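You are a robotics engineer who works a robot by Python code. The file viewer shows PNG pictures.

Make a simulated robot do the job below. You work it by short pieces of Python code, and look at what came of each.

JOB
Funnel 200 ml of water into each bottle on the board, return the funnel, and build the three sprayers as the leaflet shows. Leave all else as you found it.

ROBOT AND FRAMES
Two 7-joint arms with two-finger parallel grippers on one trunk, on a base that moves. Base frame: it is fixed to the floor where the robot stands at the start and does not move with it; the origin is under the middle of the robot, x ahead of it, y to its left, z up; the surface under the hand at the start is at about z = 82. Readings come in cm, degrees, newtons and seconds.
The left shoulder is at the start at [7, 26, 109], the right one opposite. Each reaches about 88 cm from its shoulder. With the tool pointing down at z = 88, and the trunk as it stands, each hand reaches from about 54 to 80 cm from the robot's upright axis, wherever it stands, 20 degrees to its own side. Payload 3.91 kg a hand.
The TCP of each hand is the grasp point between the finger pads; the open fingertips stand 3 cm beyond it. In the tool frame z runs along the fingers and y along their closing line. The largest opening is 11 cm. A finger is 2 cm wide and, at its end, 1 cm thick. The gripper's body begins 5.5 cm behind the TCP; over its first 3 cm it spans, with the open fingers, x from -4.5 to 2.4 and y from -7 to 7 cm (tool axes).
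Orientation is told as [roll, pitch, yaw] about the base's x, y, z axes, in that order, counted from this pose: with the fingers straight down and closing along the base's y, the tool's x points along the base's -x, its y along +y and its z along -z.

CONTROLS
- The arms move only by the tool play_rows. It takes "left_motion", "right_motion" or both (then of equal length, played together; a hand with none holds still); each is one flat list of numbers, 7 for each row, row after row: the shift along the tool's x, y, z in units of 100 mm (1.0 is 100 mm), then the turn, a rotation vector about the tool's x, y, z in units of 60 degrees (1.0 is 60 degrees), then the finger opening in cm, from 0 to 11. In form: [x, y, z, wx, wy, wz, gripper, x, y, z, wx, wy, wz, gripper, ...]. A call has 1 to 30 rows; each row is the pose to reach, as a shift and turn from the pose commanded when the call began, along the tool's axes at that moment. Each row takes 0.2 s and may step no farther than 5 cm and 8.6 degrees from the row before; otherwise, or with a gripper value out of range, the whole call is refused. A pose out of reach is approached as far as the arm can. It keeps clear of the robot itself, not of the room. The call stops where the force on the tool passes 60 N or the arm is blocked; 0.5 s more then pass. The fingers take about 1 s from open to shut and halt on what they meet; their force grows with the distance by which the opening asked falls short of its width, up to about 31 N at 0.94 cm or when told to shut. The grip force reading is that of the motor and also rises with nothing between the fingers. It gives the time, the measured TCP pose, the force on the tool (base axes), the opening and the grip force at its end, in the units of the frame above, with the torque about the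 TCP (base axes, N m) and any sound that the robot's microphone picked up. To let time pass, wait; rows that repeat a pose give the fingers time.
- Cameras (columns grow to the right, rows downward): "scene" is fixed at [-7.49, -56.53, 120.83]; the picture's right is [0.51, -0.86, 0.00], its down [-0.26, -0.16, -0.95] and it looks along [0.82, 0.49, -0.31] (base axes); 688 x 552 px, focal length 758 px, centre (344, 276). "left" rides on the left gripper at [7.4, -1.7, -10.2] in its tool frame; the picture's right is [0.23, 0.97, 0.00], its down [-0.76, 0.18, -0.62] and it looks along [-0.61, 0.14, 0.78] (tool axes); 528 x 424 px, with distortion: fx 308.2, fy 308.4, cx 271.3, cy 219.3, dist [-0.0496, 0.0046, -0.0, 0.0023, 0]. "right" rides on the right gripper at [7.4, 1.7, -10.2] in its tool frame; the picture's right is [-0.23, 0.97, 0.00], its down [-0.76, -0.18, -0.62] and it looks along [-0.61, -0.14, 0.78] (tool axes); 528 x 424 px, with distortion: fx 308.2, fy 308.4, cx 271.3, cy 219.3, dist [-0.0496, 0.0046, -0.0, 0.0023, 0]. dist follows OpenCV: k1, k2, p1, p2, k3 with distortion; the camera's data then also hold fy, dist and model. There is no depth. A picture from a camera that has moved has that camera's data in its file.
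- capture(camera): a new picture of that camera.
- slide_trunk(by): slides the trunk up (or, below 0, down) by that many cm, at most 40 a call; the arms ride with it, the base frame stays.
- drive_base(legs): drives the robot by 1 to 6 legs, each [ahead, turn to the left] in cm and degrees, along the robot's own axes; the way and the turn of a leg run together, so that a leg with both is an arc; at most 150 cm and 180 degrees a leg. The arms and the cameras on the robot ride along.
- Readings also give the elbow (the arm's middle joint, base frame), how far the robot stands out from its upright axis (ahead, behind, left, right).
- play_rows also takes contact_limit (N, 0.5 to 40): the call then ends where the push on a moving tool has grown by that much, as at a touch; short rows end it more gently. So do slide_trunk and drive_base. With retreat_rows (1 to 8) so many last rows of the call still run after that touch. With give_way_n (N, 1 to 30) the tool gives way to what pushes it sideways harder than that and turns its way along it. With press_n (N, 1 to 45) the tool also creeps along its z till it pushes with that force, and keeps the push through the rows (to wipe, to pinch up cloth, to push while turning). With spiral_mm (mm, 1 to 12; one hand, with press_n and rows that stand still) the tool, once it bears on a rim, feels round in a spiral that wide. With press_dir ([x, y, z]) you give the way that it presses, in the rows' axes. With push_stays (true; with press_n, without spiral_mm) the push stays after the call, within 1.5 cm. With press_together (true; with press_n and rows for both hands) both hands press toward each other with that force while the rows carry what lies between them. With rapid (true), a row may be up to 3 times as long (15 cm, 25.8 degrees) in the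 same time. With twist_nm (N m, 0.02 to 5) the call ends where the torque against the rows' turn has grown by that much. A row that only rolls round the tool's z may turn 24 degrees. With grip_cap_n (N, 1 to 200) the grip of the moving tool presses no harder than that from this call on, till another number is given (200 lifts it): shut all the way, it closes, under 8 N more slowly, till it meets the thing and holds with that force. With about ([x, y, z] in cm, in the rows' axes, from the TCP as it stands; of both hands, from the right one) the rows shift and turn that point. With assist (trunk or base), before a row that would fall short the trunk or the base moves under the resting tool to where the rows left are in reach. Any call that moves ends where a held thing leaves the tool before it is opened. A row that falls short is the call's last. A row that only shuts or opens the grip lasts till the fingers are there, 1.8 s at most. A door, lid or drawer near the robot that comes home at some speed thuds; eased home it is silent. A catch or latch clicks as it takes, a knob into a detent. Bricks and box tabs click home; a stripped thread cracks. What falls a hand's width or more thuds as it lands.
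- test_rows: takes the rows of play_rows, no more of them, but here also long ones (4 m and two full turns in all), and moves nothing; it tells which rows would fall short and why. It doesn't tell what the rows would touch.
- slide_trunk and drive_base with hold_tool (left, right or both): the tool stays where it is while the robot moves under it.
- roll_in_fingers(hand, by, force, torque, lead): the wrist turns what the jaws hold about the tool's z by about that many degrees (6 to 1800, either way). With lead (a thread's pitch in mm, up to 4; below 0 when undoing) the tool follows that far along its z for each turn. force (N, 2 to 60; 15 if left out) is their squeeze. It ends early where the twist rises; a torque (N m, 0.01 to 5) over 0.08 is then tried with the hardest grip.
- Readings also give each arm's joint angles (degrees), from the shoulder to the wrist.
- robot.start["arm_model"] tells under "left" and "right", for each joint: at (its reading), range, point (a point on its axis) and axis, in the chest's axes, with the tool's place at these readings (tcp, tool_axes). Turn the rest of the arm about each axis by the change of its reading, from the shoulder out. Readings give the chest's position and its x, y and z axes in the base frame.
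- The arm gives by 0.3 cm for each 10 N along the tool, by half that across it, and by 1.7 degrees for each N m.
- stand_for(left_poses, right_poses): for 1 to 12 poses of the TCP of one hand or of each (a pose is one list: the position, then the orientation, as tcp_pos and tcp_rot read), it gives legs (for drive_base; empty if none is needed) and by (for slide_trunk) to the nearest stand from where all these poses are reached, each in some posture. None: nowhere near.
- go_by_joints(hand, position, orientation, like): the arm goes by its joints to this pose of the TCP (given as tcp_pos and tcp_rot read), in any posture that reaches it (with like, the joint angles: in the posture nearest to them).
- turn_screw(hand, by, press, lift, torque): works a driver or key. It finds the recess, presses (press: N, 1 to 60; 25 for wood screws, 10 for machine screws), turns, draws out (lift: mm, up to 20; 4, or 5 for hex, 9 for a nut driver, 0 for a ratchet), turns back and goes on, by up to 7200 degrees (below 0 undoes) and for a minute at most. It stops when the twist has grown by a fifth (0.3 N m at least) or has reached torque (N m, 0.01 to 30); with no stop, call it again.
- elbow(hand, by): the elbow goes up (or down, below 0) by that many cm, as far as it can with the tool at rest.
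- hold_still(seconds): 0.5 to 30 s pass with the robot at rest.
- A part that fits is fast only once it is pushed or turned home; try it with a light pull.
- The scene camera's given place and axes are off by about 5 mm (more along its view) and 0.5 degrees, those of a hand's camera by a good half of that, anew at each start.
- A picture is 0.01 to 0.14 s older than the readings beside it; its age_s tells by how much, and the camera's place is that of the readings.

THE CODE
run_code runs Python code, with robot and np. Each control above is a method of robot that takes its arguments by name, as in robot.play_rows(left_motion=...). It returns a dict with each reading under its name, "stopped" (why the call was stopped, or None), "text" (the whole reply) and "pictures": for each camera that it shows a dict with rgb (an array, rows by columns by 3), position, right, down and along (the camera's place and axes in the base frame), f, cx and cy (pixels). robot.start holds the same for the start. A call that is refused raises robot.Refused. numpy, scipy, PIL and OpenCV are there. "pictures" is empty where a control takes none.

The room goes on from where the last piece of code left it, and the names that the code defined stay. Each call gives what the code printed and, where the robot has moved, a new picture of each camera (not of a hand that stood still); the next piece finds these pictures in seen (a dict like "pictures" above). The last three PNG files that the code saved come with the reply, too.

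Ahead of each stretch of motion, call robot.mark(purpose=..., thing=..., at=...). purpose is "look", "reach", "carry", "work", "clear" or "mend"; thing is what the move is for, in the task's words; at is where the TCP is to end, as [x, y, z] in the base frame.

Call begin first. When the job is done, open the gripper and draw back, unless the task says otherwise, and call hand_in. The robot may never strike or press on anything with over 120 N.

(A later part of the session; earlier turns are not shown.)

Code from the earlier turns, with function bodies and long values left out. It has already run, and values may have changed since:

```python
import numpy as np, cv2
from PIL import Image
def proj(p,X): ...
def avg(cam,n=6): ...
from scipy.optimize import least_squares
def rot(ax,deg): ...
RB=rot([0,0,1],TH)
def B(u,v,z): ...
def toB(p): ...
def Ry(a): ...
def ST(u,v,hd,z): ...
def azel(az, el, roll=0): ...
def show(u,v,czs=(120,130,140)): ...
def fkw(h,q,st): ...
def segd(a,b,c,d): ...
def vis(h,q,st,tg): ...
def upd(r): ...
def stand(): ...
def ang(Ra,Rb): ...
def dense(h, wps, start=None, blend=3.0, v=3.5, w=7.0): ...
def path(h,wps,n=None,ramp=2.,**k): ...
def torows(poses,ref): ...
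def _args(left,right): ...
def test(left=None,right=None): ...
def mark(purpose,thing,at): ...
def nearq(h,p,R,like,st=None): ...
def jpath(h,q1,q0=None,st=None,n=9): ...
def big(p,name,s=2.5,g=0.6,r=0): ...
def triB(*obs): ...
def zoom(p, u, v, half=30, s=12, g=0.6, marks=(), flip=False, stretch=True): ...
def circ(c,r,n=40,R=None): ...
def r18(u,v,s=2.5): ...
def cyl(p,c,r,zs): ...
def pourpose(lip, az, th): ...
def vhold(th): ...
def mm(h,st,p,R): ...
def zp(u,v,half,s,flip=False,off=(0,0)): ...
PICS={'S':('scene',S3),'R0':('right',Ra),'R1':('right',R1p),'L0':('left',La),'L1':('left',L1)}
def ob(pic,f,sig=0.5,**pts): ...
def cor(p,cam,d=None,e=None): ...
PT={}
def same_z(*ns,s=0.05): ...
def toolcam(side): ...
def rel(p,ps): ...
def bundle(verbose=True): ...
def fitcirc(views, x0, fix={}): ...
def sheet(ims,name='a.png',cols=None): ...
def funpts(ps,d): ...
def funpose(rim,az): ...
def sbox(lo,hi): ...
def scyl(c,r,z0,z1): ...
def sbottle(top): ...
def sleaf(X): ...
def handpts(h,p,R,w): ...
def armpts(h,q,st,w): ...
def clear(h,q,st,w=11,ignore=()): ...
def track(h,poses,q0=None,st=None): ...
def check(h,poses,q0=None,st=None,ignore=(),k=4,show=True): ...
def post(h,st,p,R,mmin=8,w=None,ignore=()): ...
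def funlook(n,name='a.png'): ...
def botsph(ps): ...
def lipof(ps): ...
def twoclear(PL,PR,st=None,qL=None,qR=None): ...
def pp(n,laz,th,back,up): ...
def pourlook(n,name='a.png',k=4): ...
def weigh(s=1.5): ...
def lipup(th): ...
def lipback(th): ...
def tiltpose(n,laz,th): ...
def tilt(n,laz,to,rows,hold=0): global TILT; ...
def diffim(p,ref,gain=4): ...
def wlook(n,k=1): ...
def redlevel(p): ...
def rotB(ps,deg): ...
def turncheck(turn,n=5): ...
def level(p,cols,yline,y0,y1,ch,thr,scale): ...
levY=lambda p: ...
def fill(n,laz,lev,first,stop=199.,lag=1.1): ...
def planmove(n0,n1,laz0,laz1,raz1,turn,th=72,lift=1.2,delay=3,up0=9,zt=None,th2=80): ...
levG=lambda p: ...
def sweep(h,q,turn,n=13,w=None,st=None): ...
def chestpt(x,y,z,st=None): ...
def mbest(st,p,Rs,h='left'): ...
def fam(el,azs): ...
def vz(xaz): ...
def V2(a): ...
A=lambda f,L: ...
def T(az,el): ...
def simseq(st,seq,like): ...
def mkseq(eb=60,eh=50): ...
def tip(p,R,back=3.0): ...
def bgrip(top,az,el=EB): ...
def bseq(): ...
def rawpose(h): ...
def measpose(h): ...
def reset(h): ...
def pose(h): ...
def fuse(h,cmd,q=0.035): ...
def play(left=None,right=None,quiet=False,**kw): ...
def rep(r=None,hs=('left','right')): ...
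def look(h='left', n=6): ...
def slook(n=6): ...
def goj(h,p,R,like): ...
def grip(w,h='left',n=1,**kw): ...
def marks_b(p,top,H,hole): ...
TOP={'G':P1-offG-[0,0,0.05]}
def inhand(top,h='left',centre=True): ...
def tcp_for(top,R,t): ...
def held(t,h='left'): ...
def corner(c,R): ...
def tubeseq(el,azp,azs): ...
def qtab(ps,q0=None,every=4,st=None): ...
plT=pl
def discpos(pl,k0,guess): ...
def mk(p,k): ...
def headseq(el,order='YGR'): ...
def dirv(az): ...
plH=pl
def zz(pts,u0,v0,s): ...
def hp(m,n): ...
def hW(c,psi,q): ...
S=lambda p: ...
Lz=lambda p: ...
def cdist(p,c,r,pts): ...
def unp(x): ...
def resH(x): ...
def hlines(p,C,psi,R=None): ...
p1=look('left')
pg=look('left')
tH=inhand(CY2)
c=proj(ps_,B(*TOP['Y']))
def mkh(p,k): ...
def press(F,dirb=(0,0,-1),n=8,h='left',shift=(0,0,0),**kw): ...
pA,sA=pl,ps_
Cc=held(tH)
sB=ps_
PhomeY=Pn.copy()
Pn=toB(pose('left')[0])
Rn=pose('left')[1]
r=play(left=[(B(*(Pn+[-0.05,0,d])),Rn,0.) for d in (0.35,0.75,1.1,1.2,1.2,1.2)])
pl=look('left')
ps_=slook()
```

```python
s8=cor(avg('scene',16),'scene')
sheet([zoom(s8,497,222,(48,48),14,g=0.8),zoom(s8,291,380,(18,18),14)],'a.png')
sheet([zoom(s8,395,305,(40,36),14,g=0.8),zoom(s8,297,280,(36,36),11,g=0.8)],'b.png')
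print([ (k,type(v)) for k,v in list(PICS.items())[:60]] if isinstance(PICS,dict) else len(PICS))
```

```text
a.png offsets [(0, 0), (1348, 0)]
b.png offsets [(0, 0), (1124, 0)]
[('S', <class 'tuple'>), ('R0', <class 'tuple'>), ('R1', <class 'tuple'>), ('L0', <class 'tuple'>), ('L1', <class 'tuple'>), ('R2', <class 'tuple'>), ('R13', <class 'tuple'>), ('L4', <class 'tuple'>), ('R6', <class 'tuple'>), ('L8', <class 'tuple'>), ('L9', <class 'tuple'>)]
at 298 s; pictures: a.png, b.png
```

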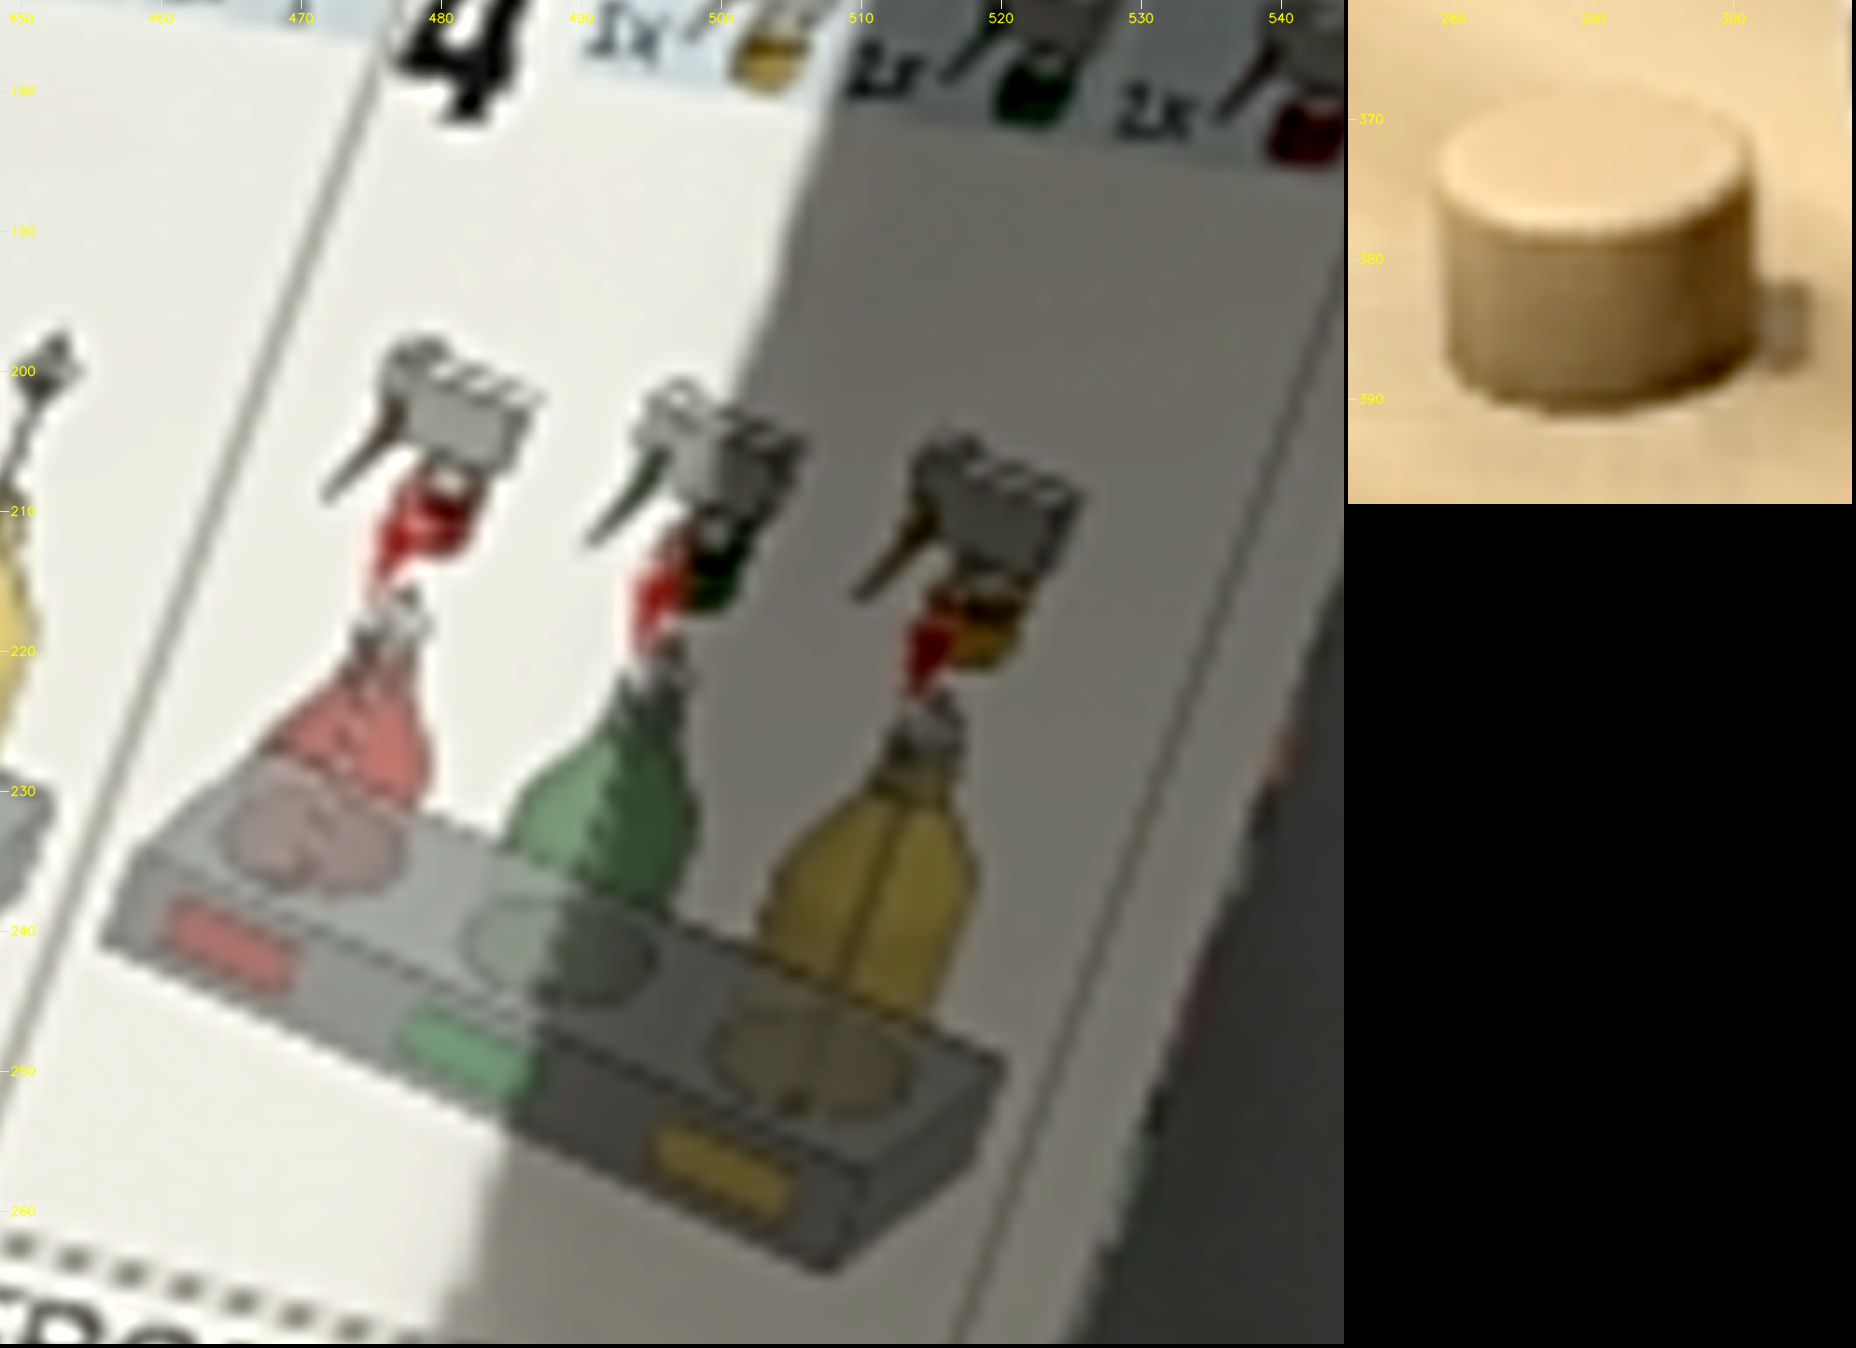

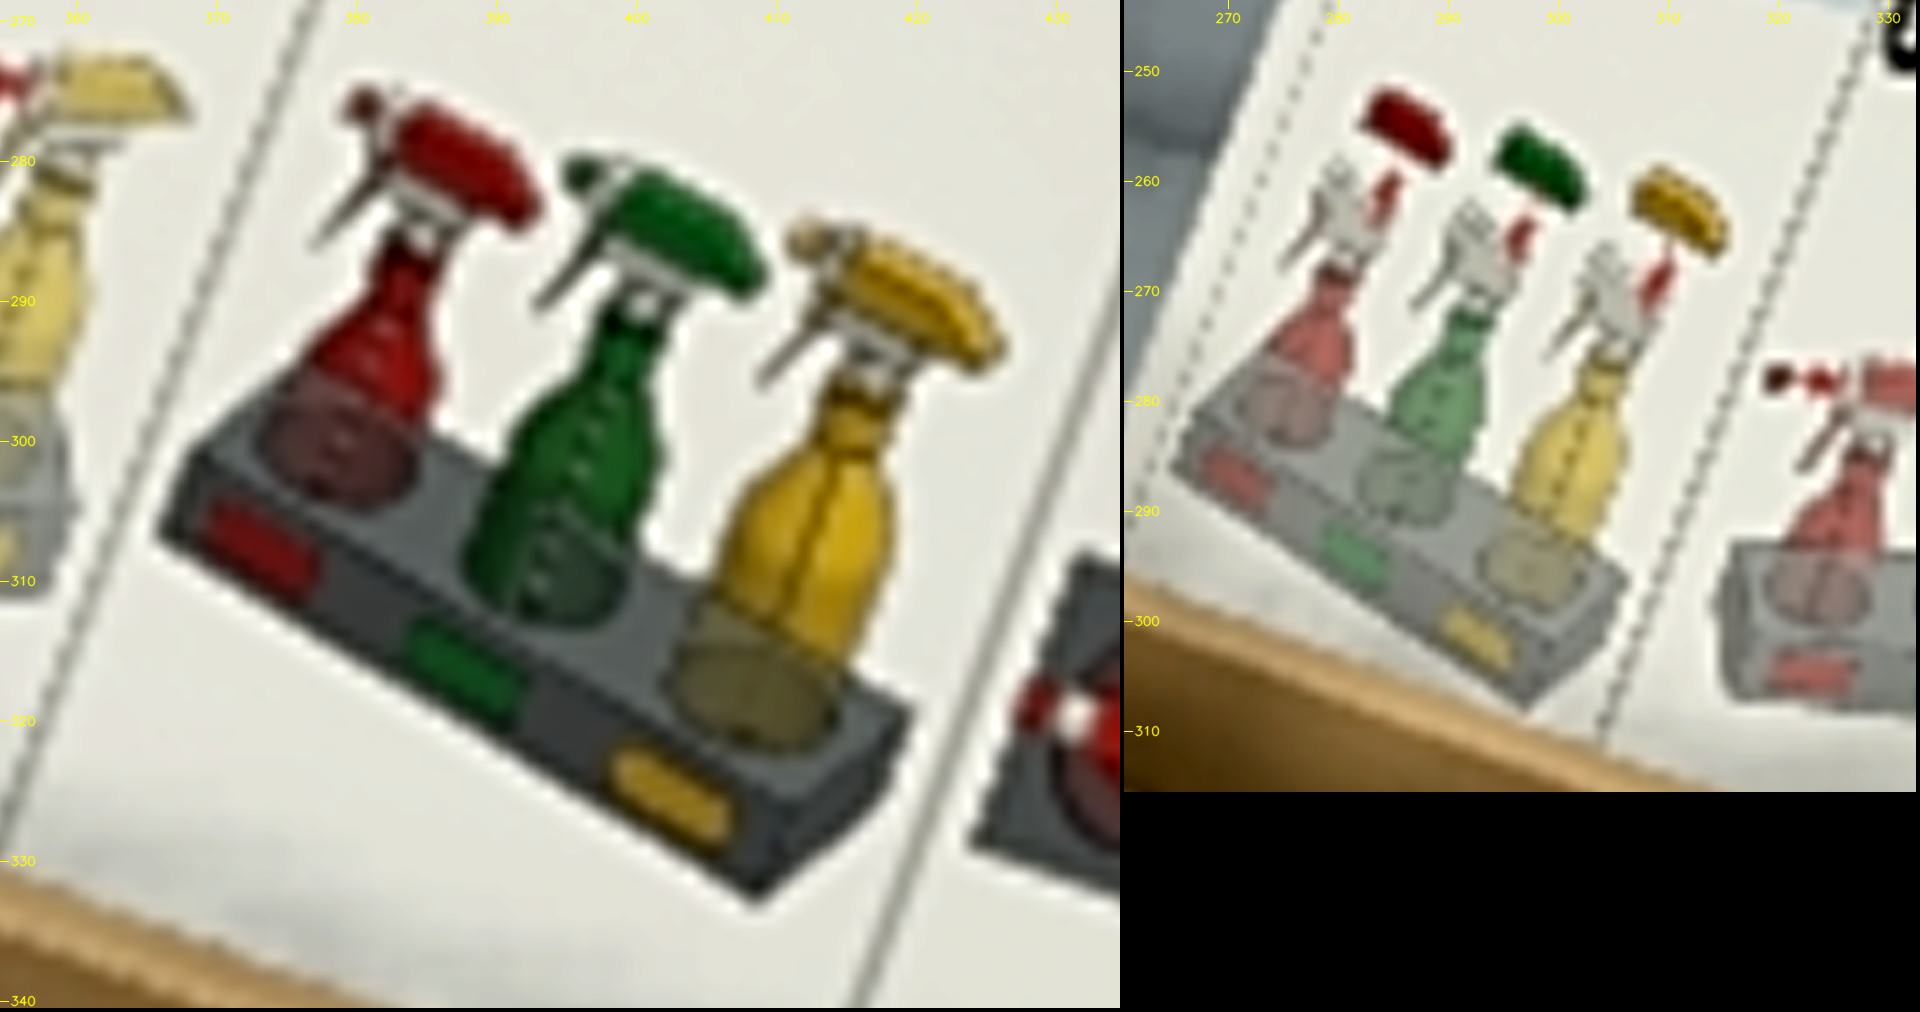

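```python
sheet([zoom(pg,465,250,(60,40),15,g=0.9,flip=True)],'a.png')
sheet([zoom(p1,365,250,(35,32),14,g=0.9,flip=True),zoom(plT,150,85,(30,45),14,g=0.9,flip=True)],'b.png')
```

```text
b.png offsets [(0, 0), (984, 0)]
at 298 s; pictures: a.png, b.png
```

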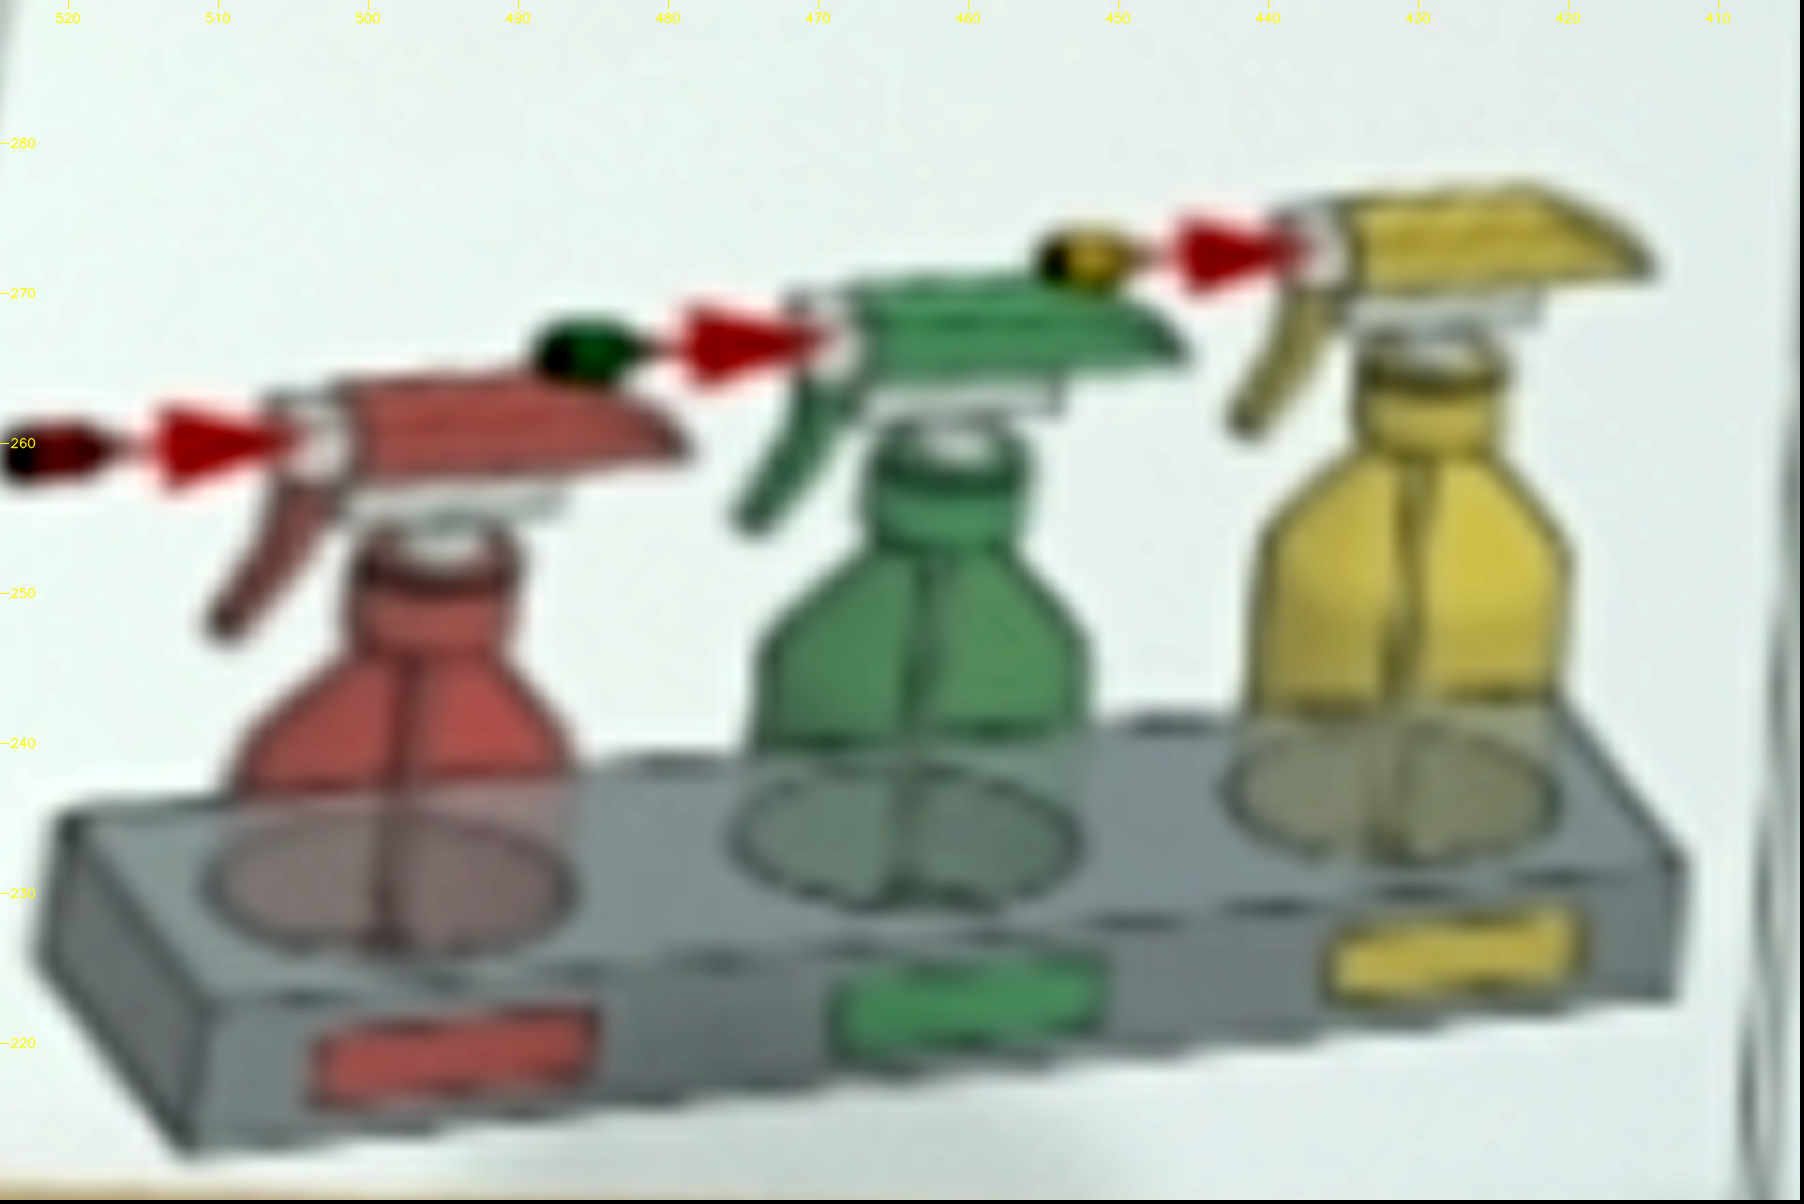

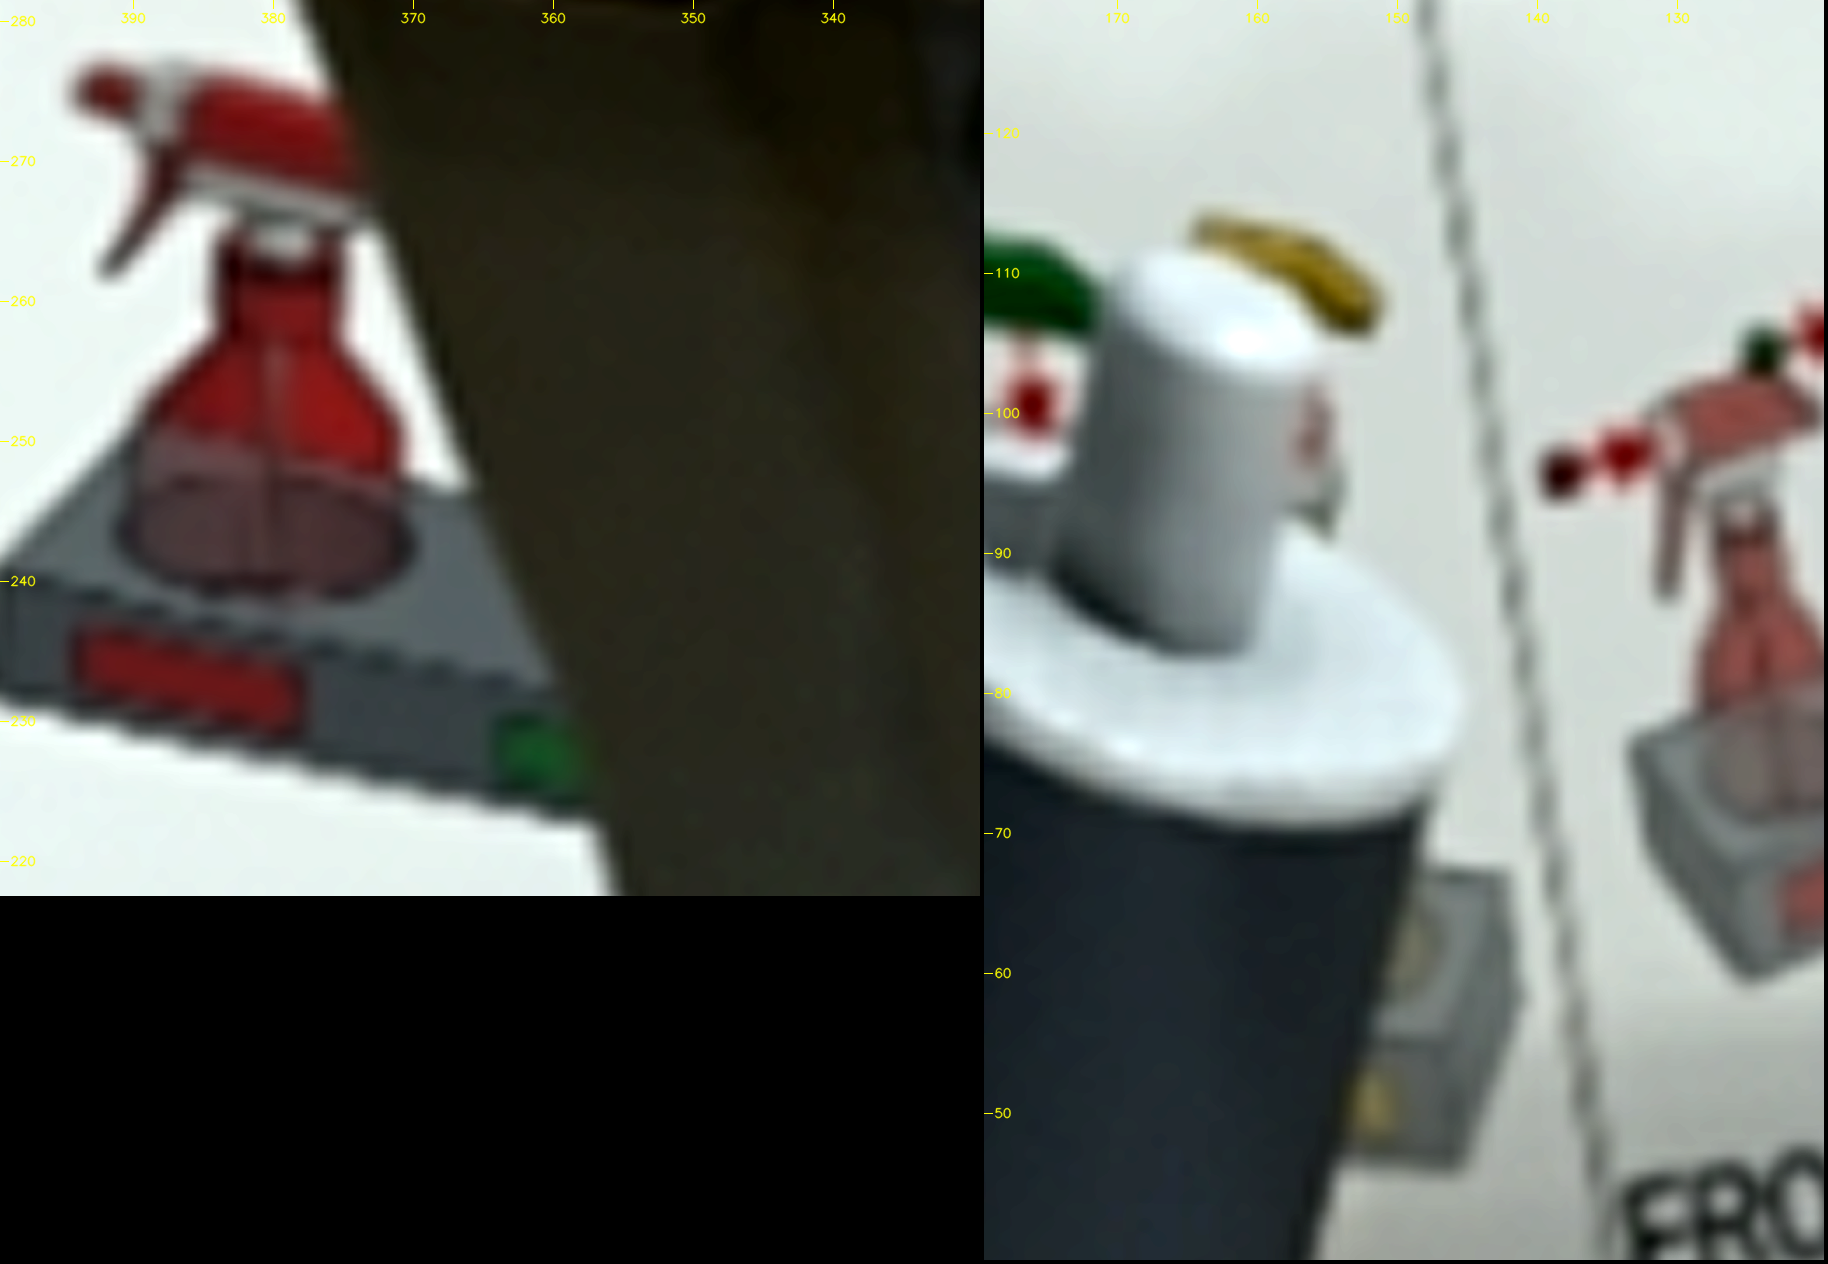

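```python
Pn=toB(pose('left')[0]);Rn=pose('left')[1];ax=held(tH);print(ax)
def about_ax(ax,deg,dz,Pn=Pn,Rn=Rn):
    Rz=rot([0,0,1],deg);p=B(*ax)+Rz@(B(*Pn)-B(*ax))+[0,0,dz];return (p,Rz@Rn,0.)
mark('work','yellow head',PhomeY)
rows=[about_ax(ax,0,-0.4),about_ax(ax,0,-0.8),about_ax(ax,-3,-0.95),about_ax(ax,-7,-0.95),about_ax(ax,-11,-0.95),about_ax(ax,-12,-0.95),about_ax(ax,-12,-0.95)]
s0=ps_;l0=pl
r=play(left=rows,twist_nm=0.6)
pl=look('left');ps_=slook()
sheet([zoom(s0,50,300,(45,75),6),zoom(ps_,50,300,(45,75),6),zoom(pl,290,100,(70,100),5)],'a.png')
```

```text
[ 35.83  17.13 100.32]
  meas-cmd [-0.07 -0.03  0.45]
t 299.4 stopped: None
  left P [ 36.06  18.21 106.42] z [-0.13 -0.6  -0.79] F [-1.5  1.6  9.2] T [0.05 0.1  0.02] w 1.39 31.4 q [  79.   74. -102.  113.  -46.   18.   41.]
  stand [-12.44  -5.18 139.89] hd -14.9
a.png offsets [(0, 0), (544, 0), (1088, 0)]
at 299 s; pictures: scene, left, a.png
```

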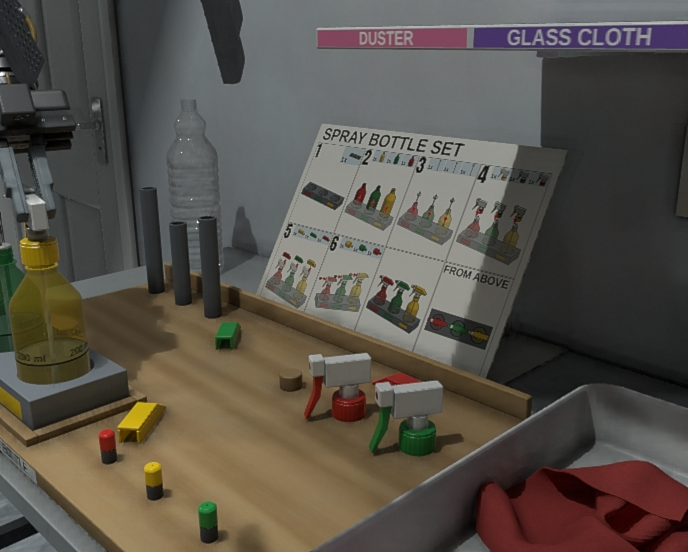

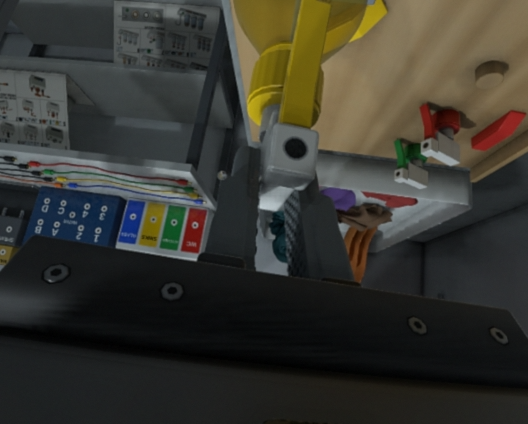

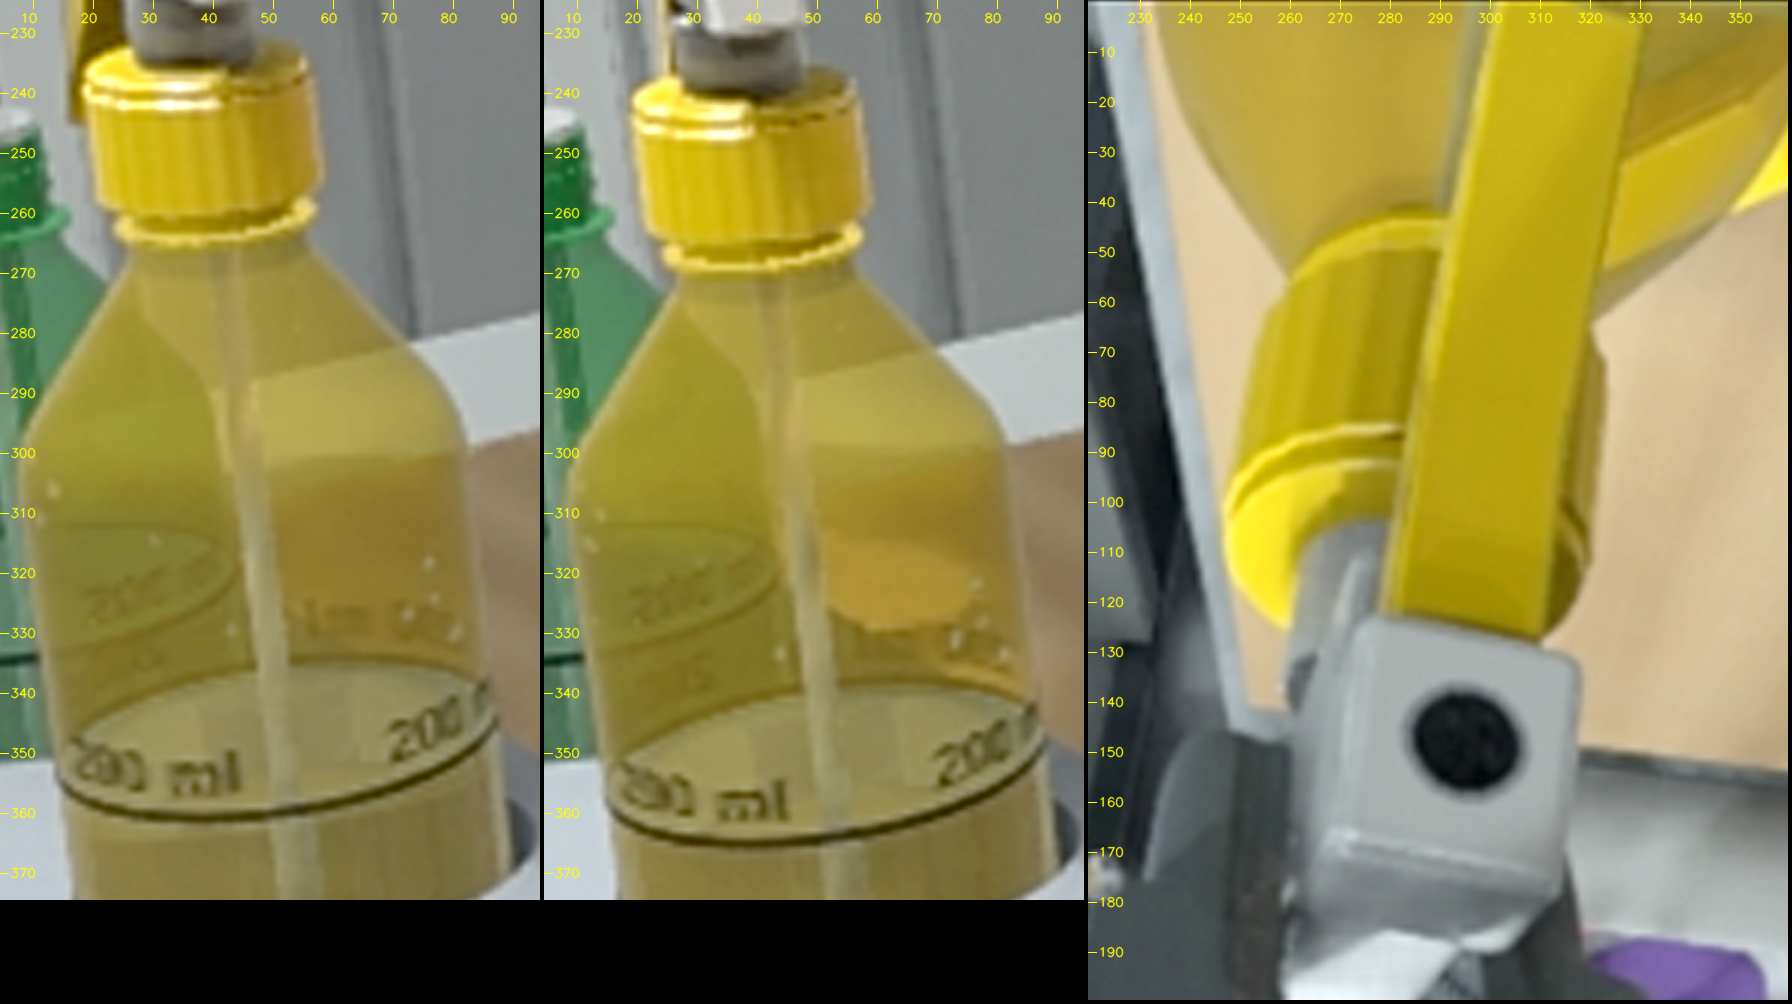

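```python
from scipy.ndimage import map_coordinates,gaussian_filter
s1=cor(avg('scene',16),'scene')
def shiftfit(a,b,box,init=(0,0),ch=None):
    # sub-pixel shift of b against a inside box (x0,y0,x1,y1), with gain and offset per colour
    A=a['rgb'].astype(float);Bm=b['rgb'].astype(float);Y,X=np.mgrid[box[1]:box[3],box[0]:box[2]]
    def f(d):
        r=[]
        for c in range(3):
            v=map_coordinates(Bm[...,c],[Y+d[1],X+d[0]],order=3).ravel();t=A[Y,X,c].ravel();M=np.stack([v,np.ones_like(v)],1);r.append(M@np.linalg.lstsq(M,t,rcond=None)[0]-t)
        return np.concatenate(r)
    s=least_squares(f,np.array(init,float)+0.01,diff_step=None,x_scale=1.,jac='3-point');return s.x.round(2),round(float(np.sqrt((s.fun**2).mean())),1)
for nm,b,ini in (('20N',sA,(0,0)),('hang',s0,(-1,-5)),('turned',s1,(0,0))):
    print(nm,'collar top',shiftfit(sB,b,(28,240,46,251),ini),'collar low',shiftfit(sB,b,(20,257,36,266),ini),'flange',shiftfit(sB,b,(24,267,58,273),ini),'shoulder',shiftfit(sB,b,(52,270,80,298),ini))
sheet([zoom(sB,40,252,(24,24),18),zoom(s1,40,252,(24,24),18)],'a.png')
```

```text
20N collar top (array([-0.39,  0.04]), 7.6) collar low (array([-0.54, -0.01]), 2.9) flange (array([-0.5, -0. ]), 3.5) shoulder (array([-0.24,  0.09]), 1.0)
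hang collar top (array([-0.55, -4.95]), 12.1) collar low (array([-1.44, -4.86]), 3.2) flange (array([-1.3, -4.7]), 6.1) shoulder (array([ 1.48, -0.51]), 4.3)
turned collar top (array([-0.95, -0.13]), 14.6) collar low (array([-0.84, -0.33]), 3.2) flange (array([-0.87, -0.21]), 6.1) shoulder (array([-0.49,  0.18]), 1.6)
a.png offsets [(0, 0), (868, 0)]
at 299 s; pictures: a.png
```

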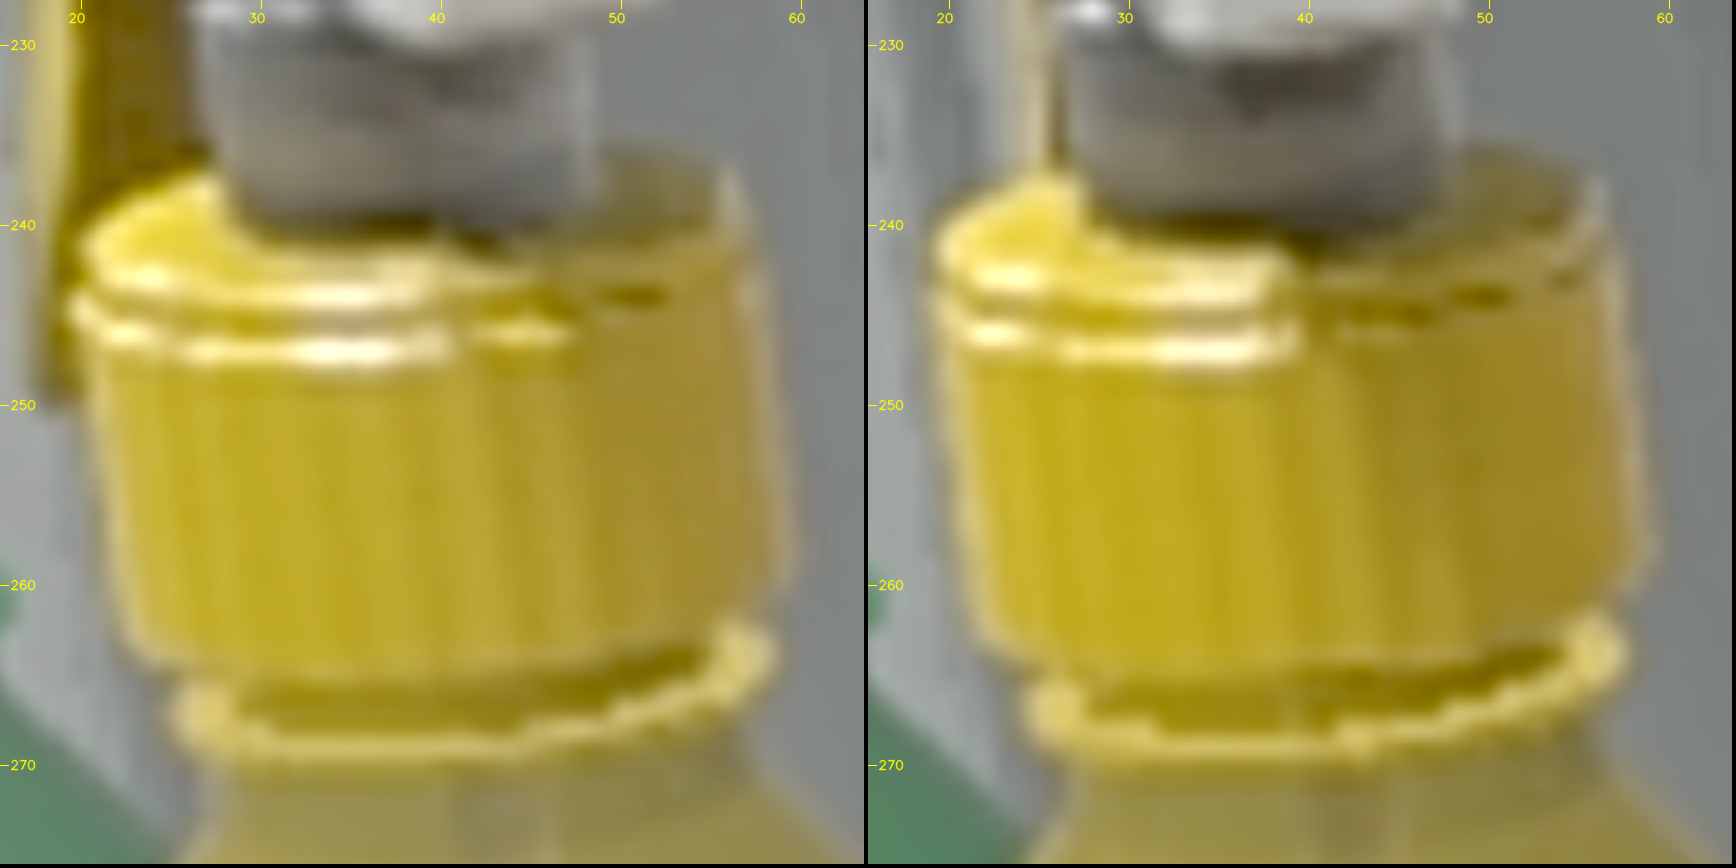

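```python
def planegrid(par,a0,a1,b0,b1,res):
    # leaflet plane through the top-left corner; a to the right (-v), b down the slope
    tilt,yaw,off=par
    ea=dirv(-90+yaw);eb=-(np.cos(np.radians(tilt))*dirv(yaw)+[0,0,np.sin(np.radians(tilt))]);n=np.cross(ea,eb)
    A,Bq=np.meshgrid(np.arange(a0,a1,res),np.arange(b0,b1,res))
    X=np.array(PT['leaf'])+off*n+A[...,None]*ea+Bq[...,None]*eb
    return X
def rect(p,X,order=3):
    sh=X.shape[:2];px=proj(p,(X.reshape(-1,3)@RB.T)+B(0,0,0))
    im=p['rgb'].astype(float);return np.stack([map_coordinates(im[...,c],[px[:,1],px[:,0]],order=order,cval=0).reshape(sh) for c in range(3)],-1)
print(B(0,0,0))
X=planegrid((60,0,0),-2,45,-2,32,0.06)
def show(im,g=0.8):
    lo,hi=np.percentile(im,1),np.percentile(im,99.5);return (np.clip((im-lo)/(hi-lo),0,1)**g*255).astype(np.uint8)
sheet([show(rect(s8,X)),show(rect(pg,X)),show(rect(plT,X)),show(rect(plH,X))],'a.png',2)
```

```text
[0. 0. 0.]
a.png offsets [(0, 0), (788, 0), (0, 571), (788, 571)]
at 299 s; pictures: a.png
```

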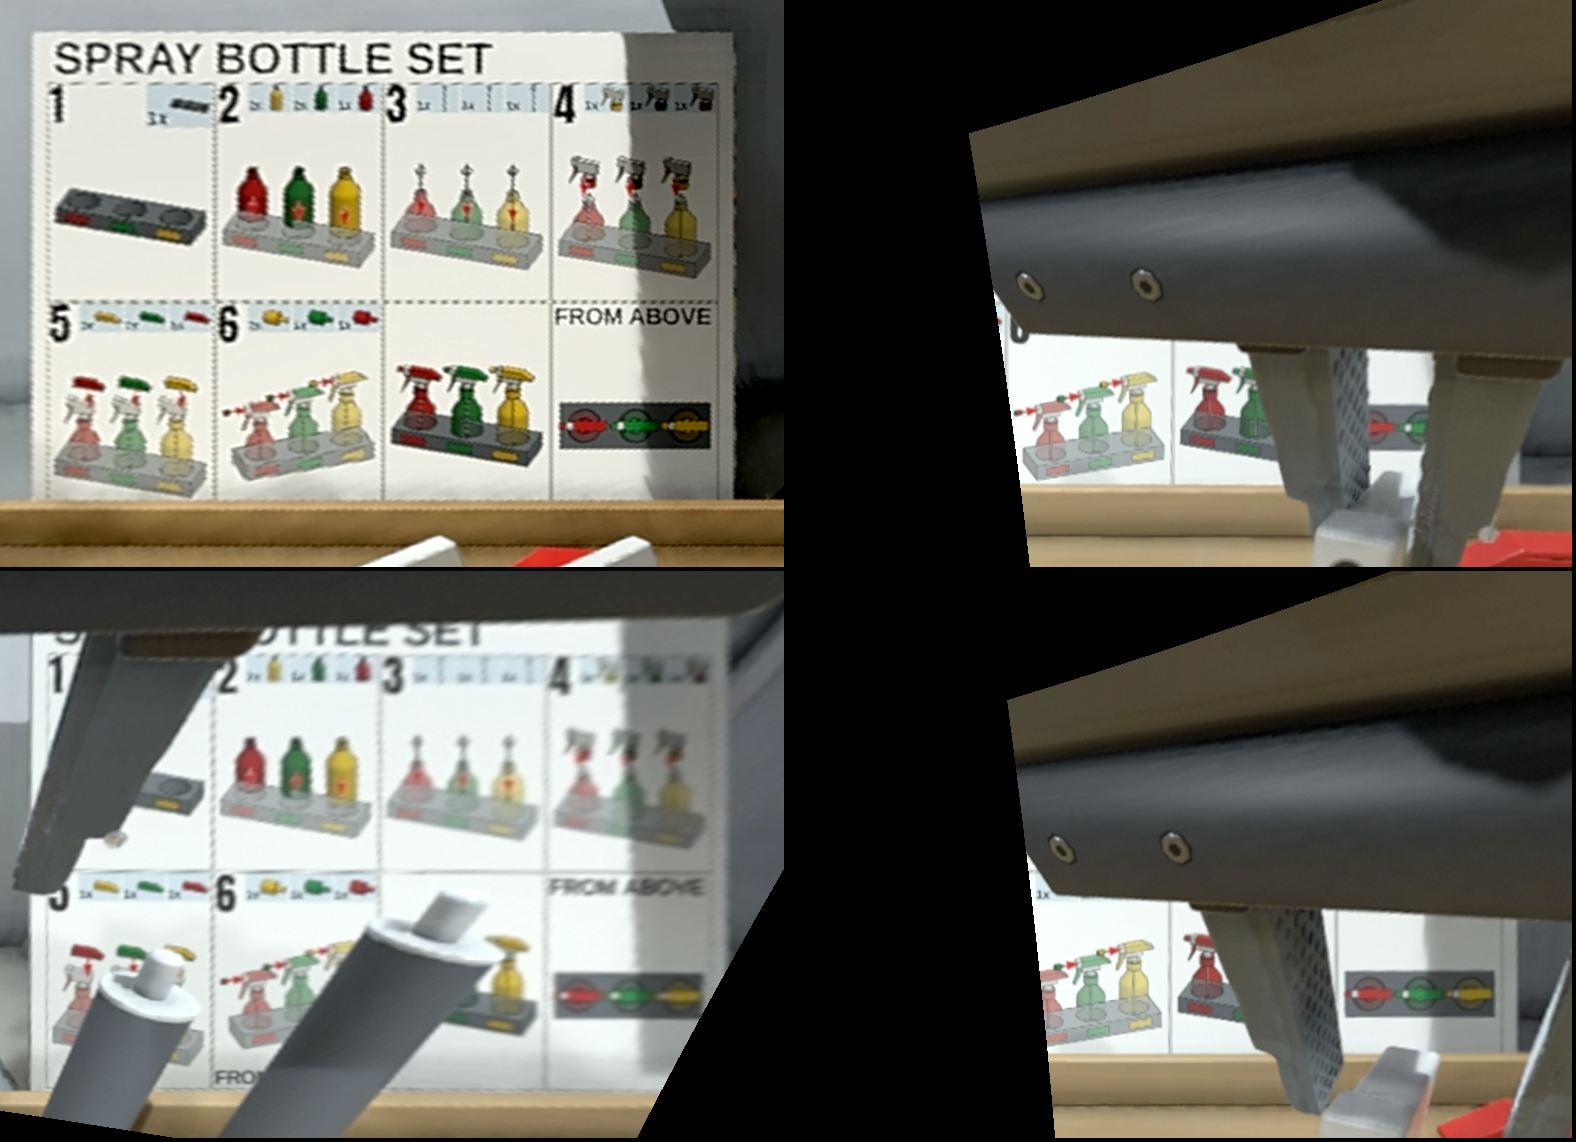

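```python
RES=0.007
X6=planegrid((60,0,0),10.5,22,19.5,27.5,RES)
im6=rect(pg,X6);im6b=rect(p1,X6)
Image.fromarray(show(im6,1.6)).save('a.png');print(im6.shape)
# real yellow bottle's outline in the scene picture
def prof(top,pts): return [proj(s1,circ([top[0],top[1],top[2]-d],r)) for d,r in pts]
sheet([zoom(s1,48,290,(45,60),10,marks=prof(TOP['Y'],[(1.6,1.59),(2.1,1.3),(4,2.55),(5.6,3.55),(6.3,3.6)]))],'b.png')
```

```text
(1143, 1643, 3)
at 299 s; pictures: a.png, b.png
```

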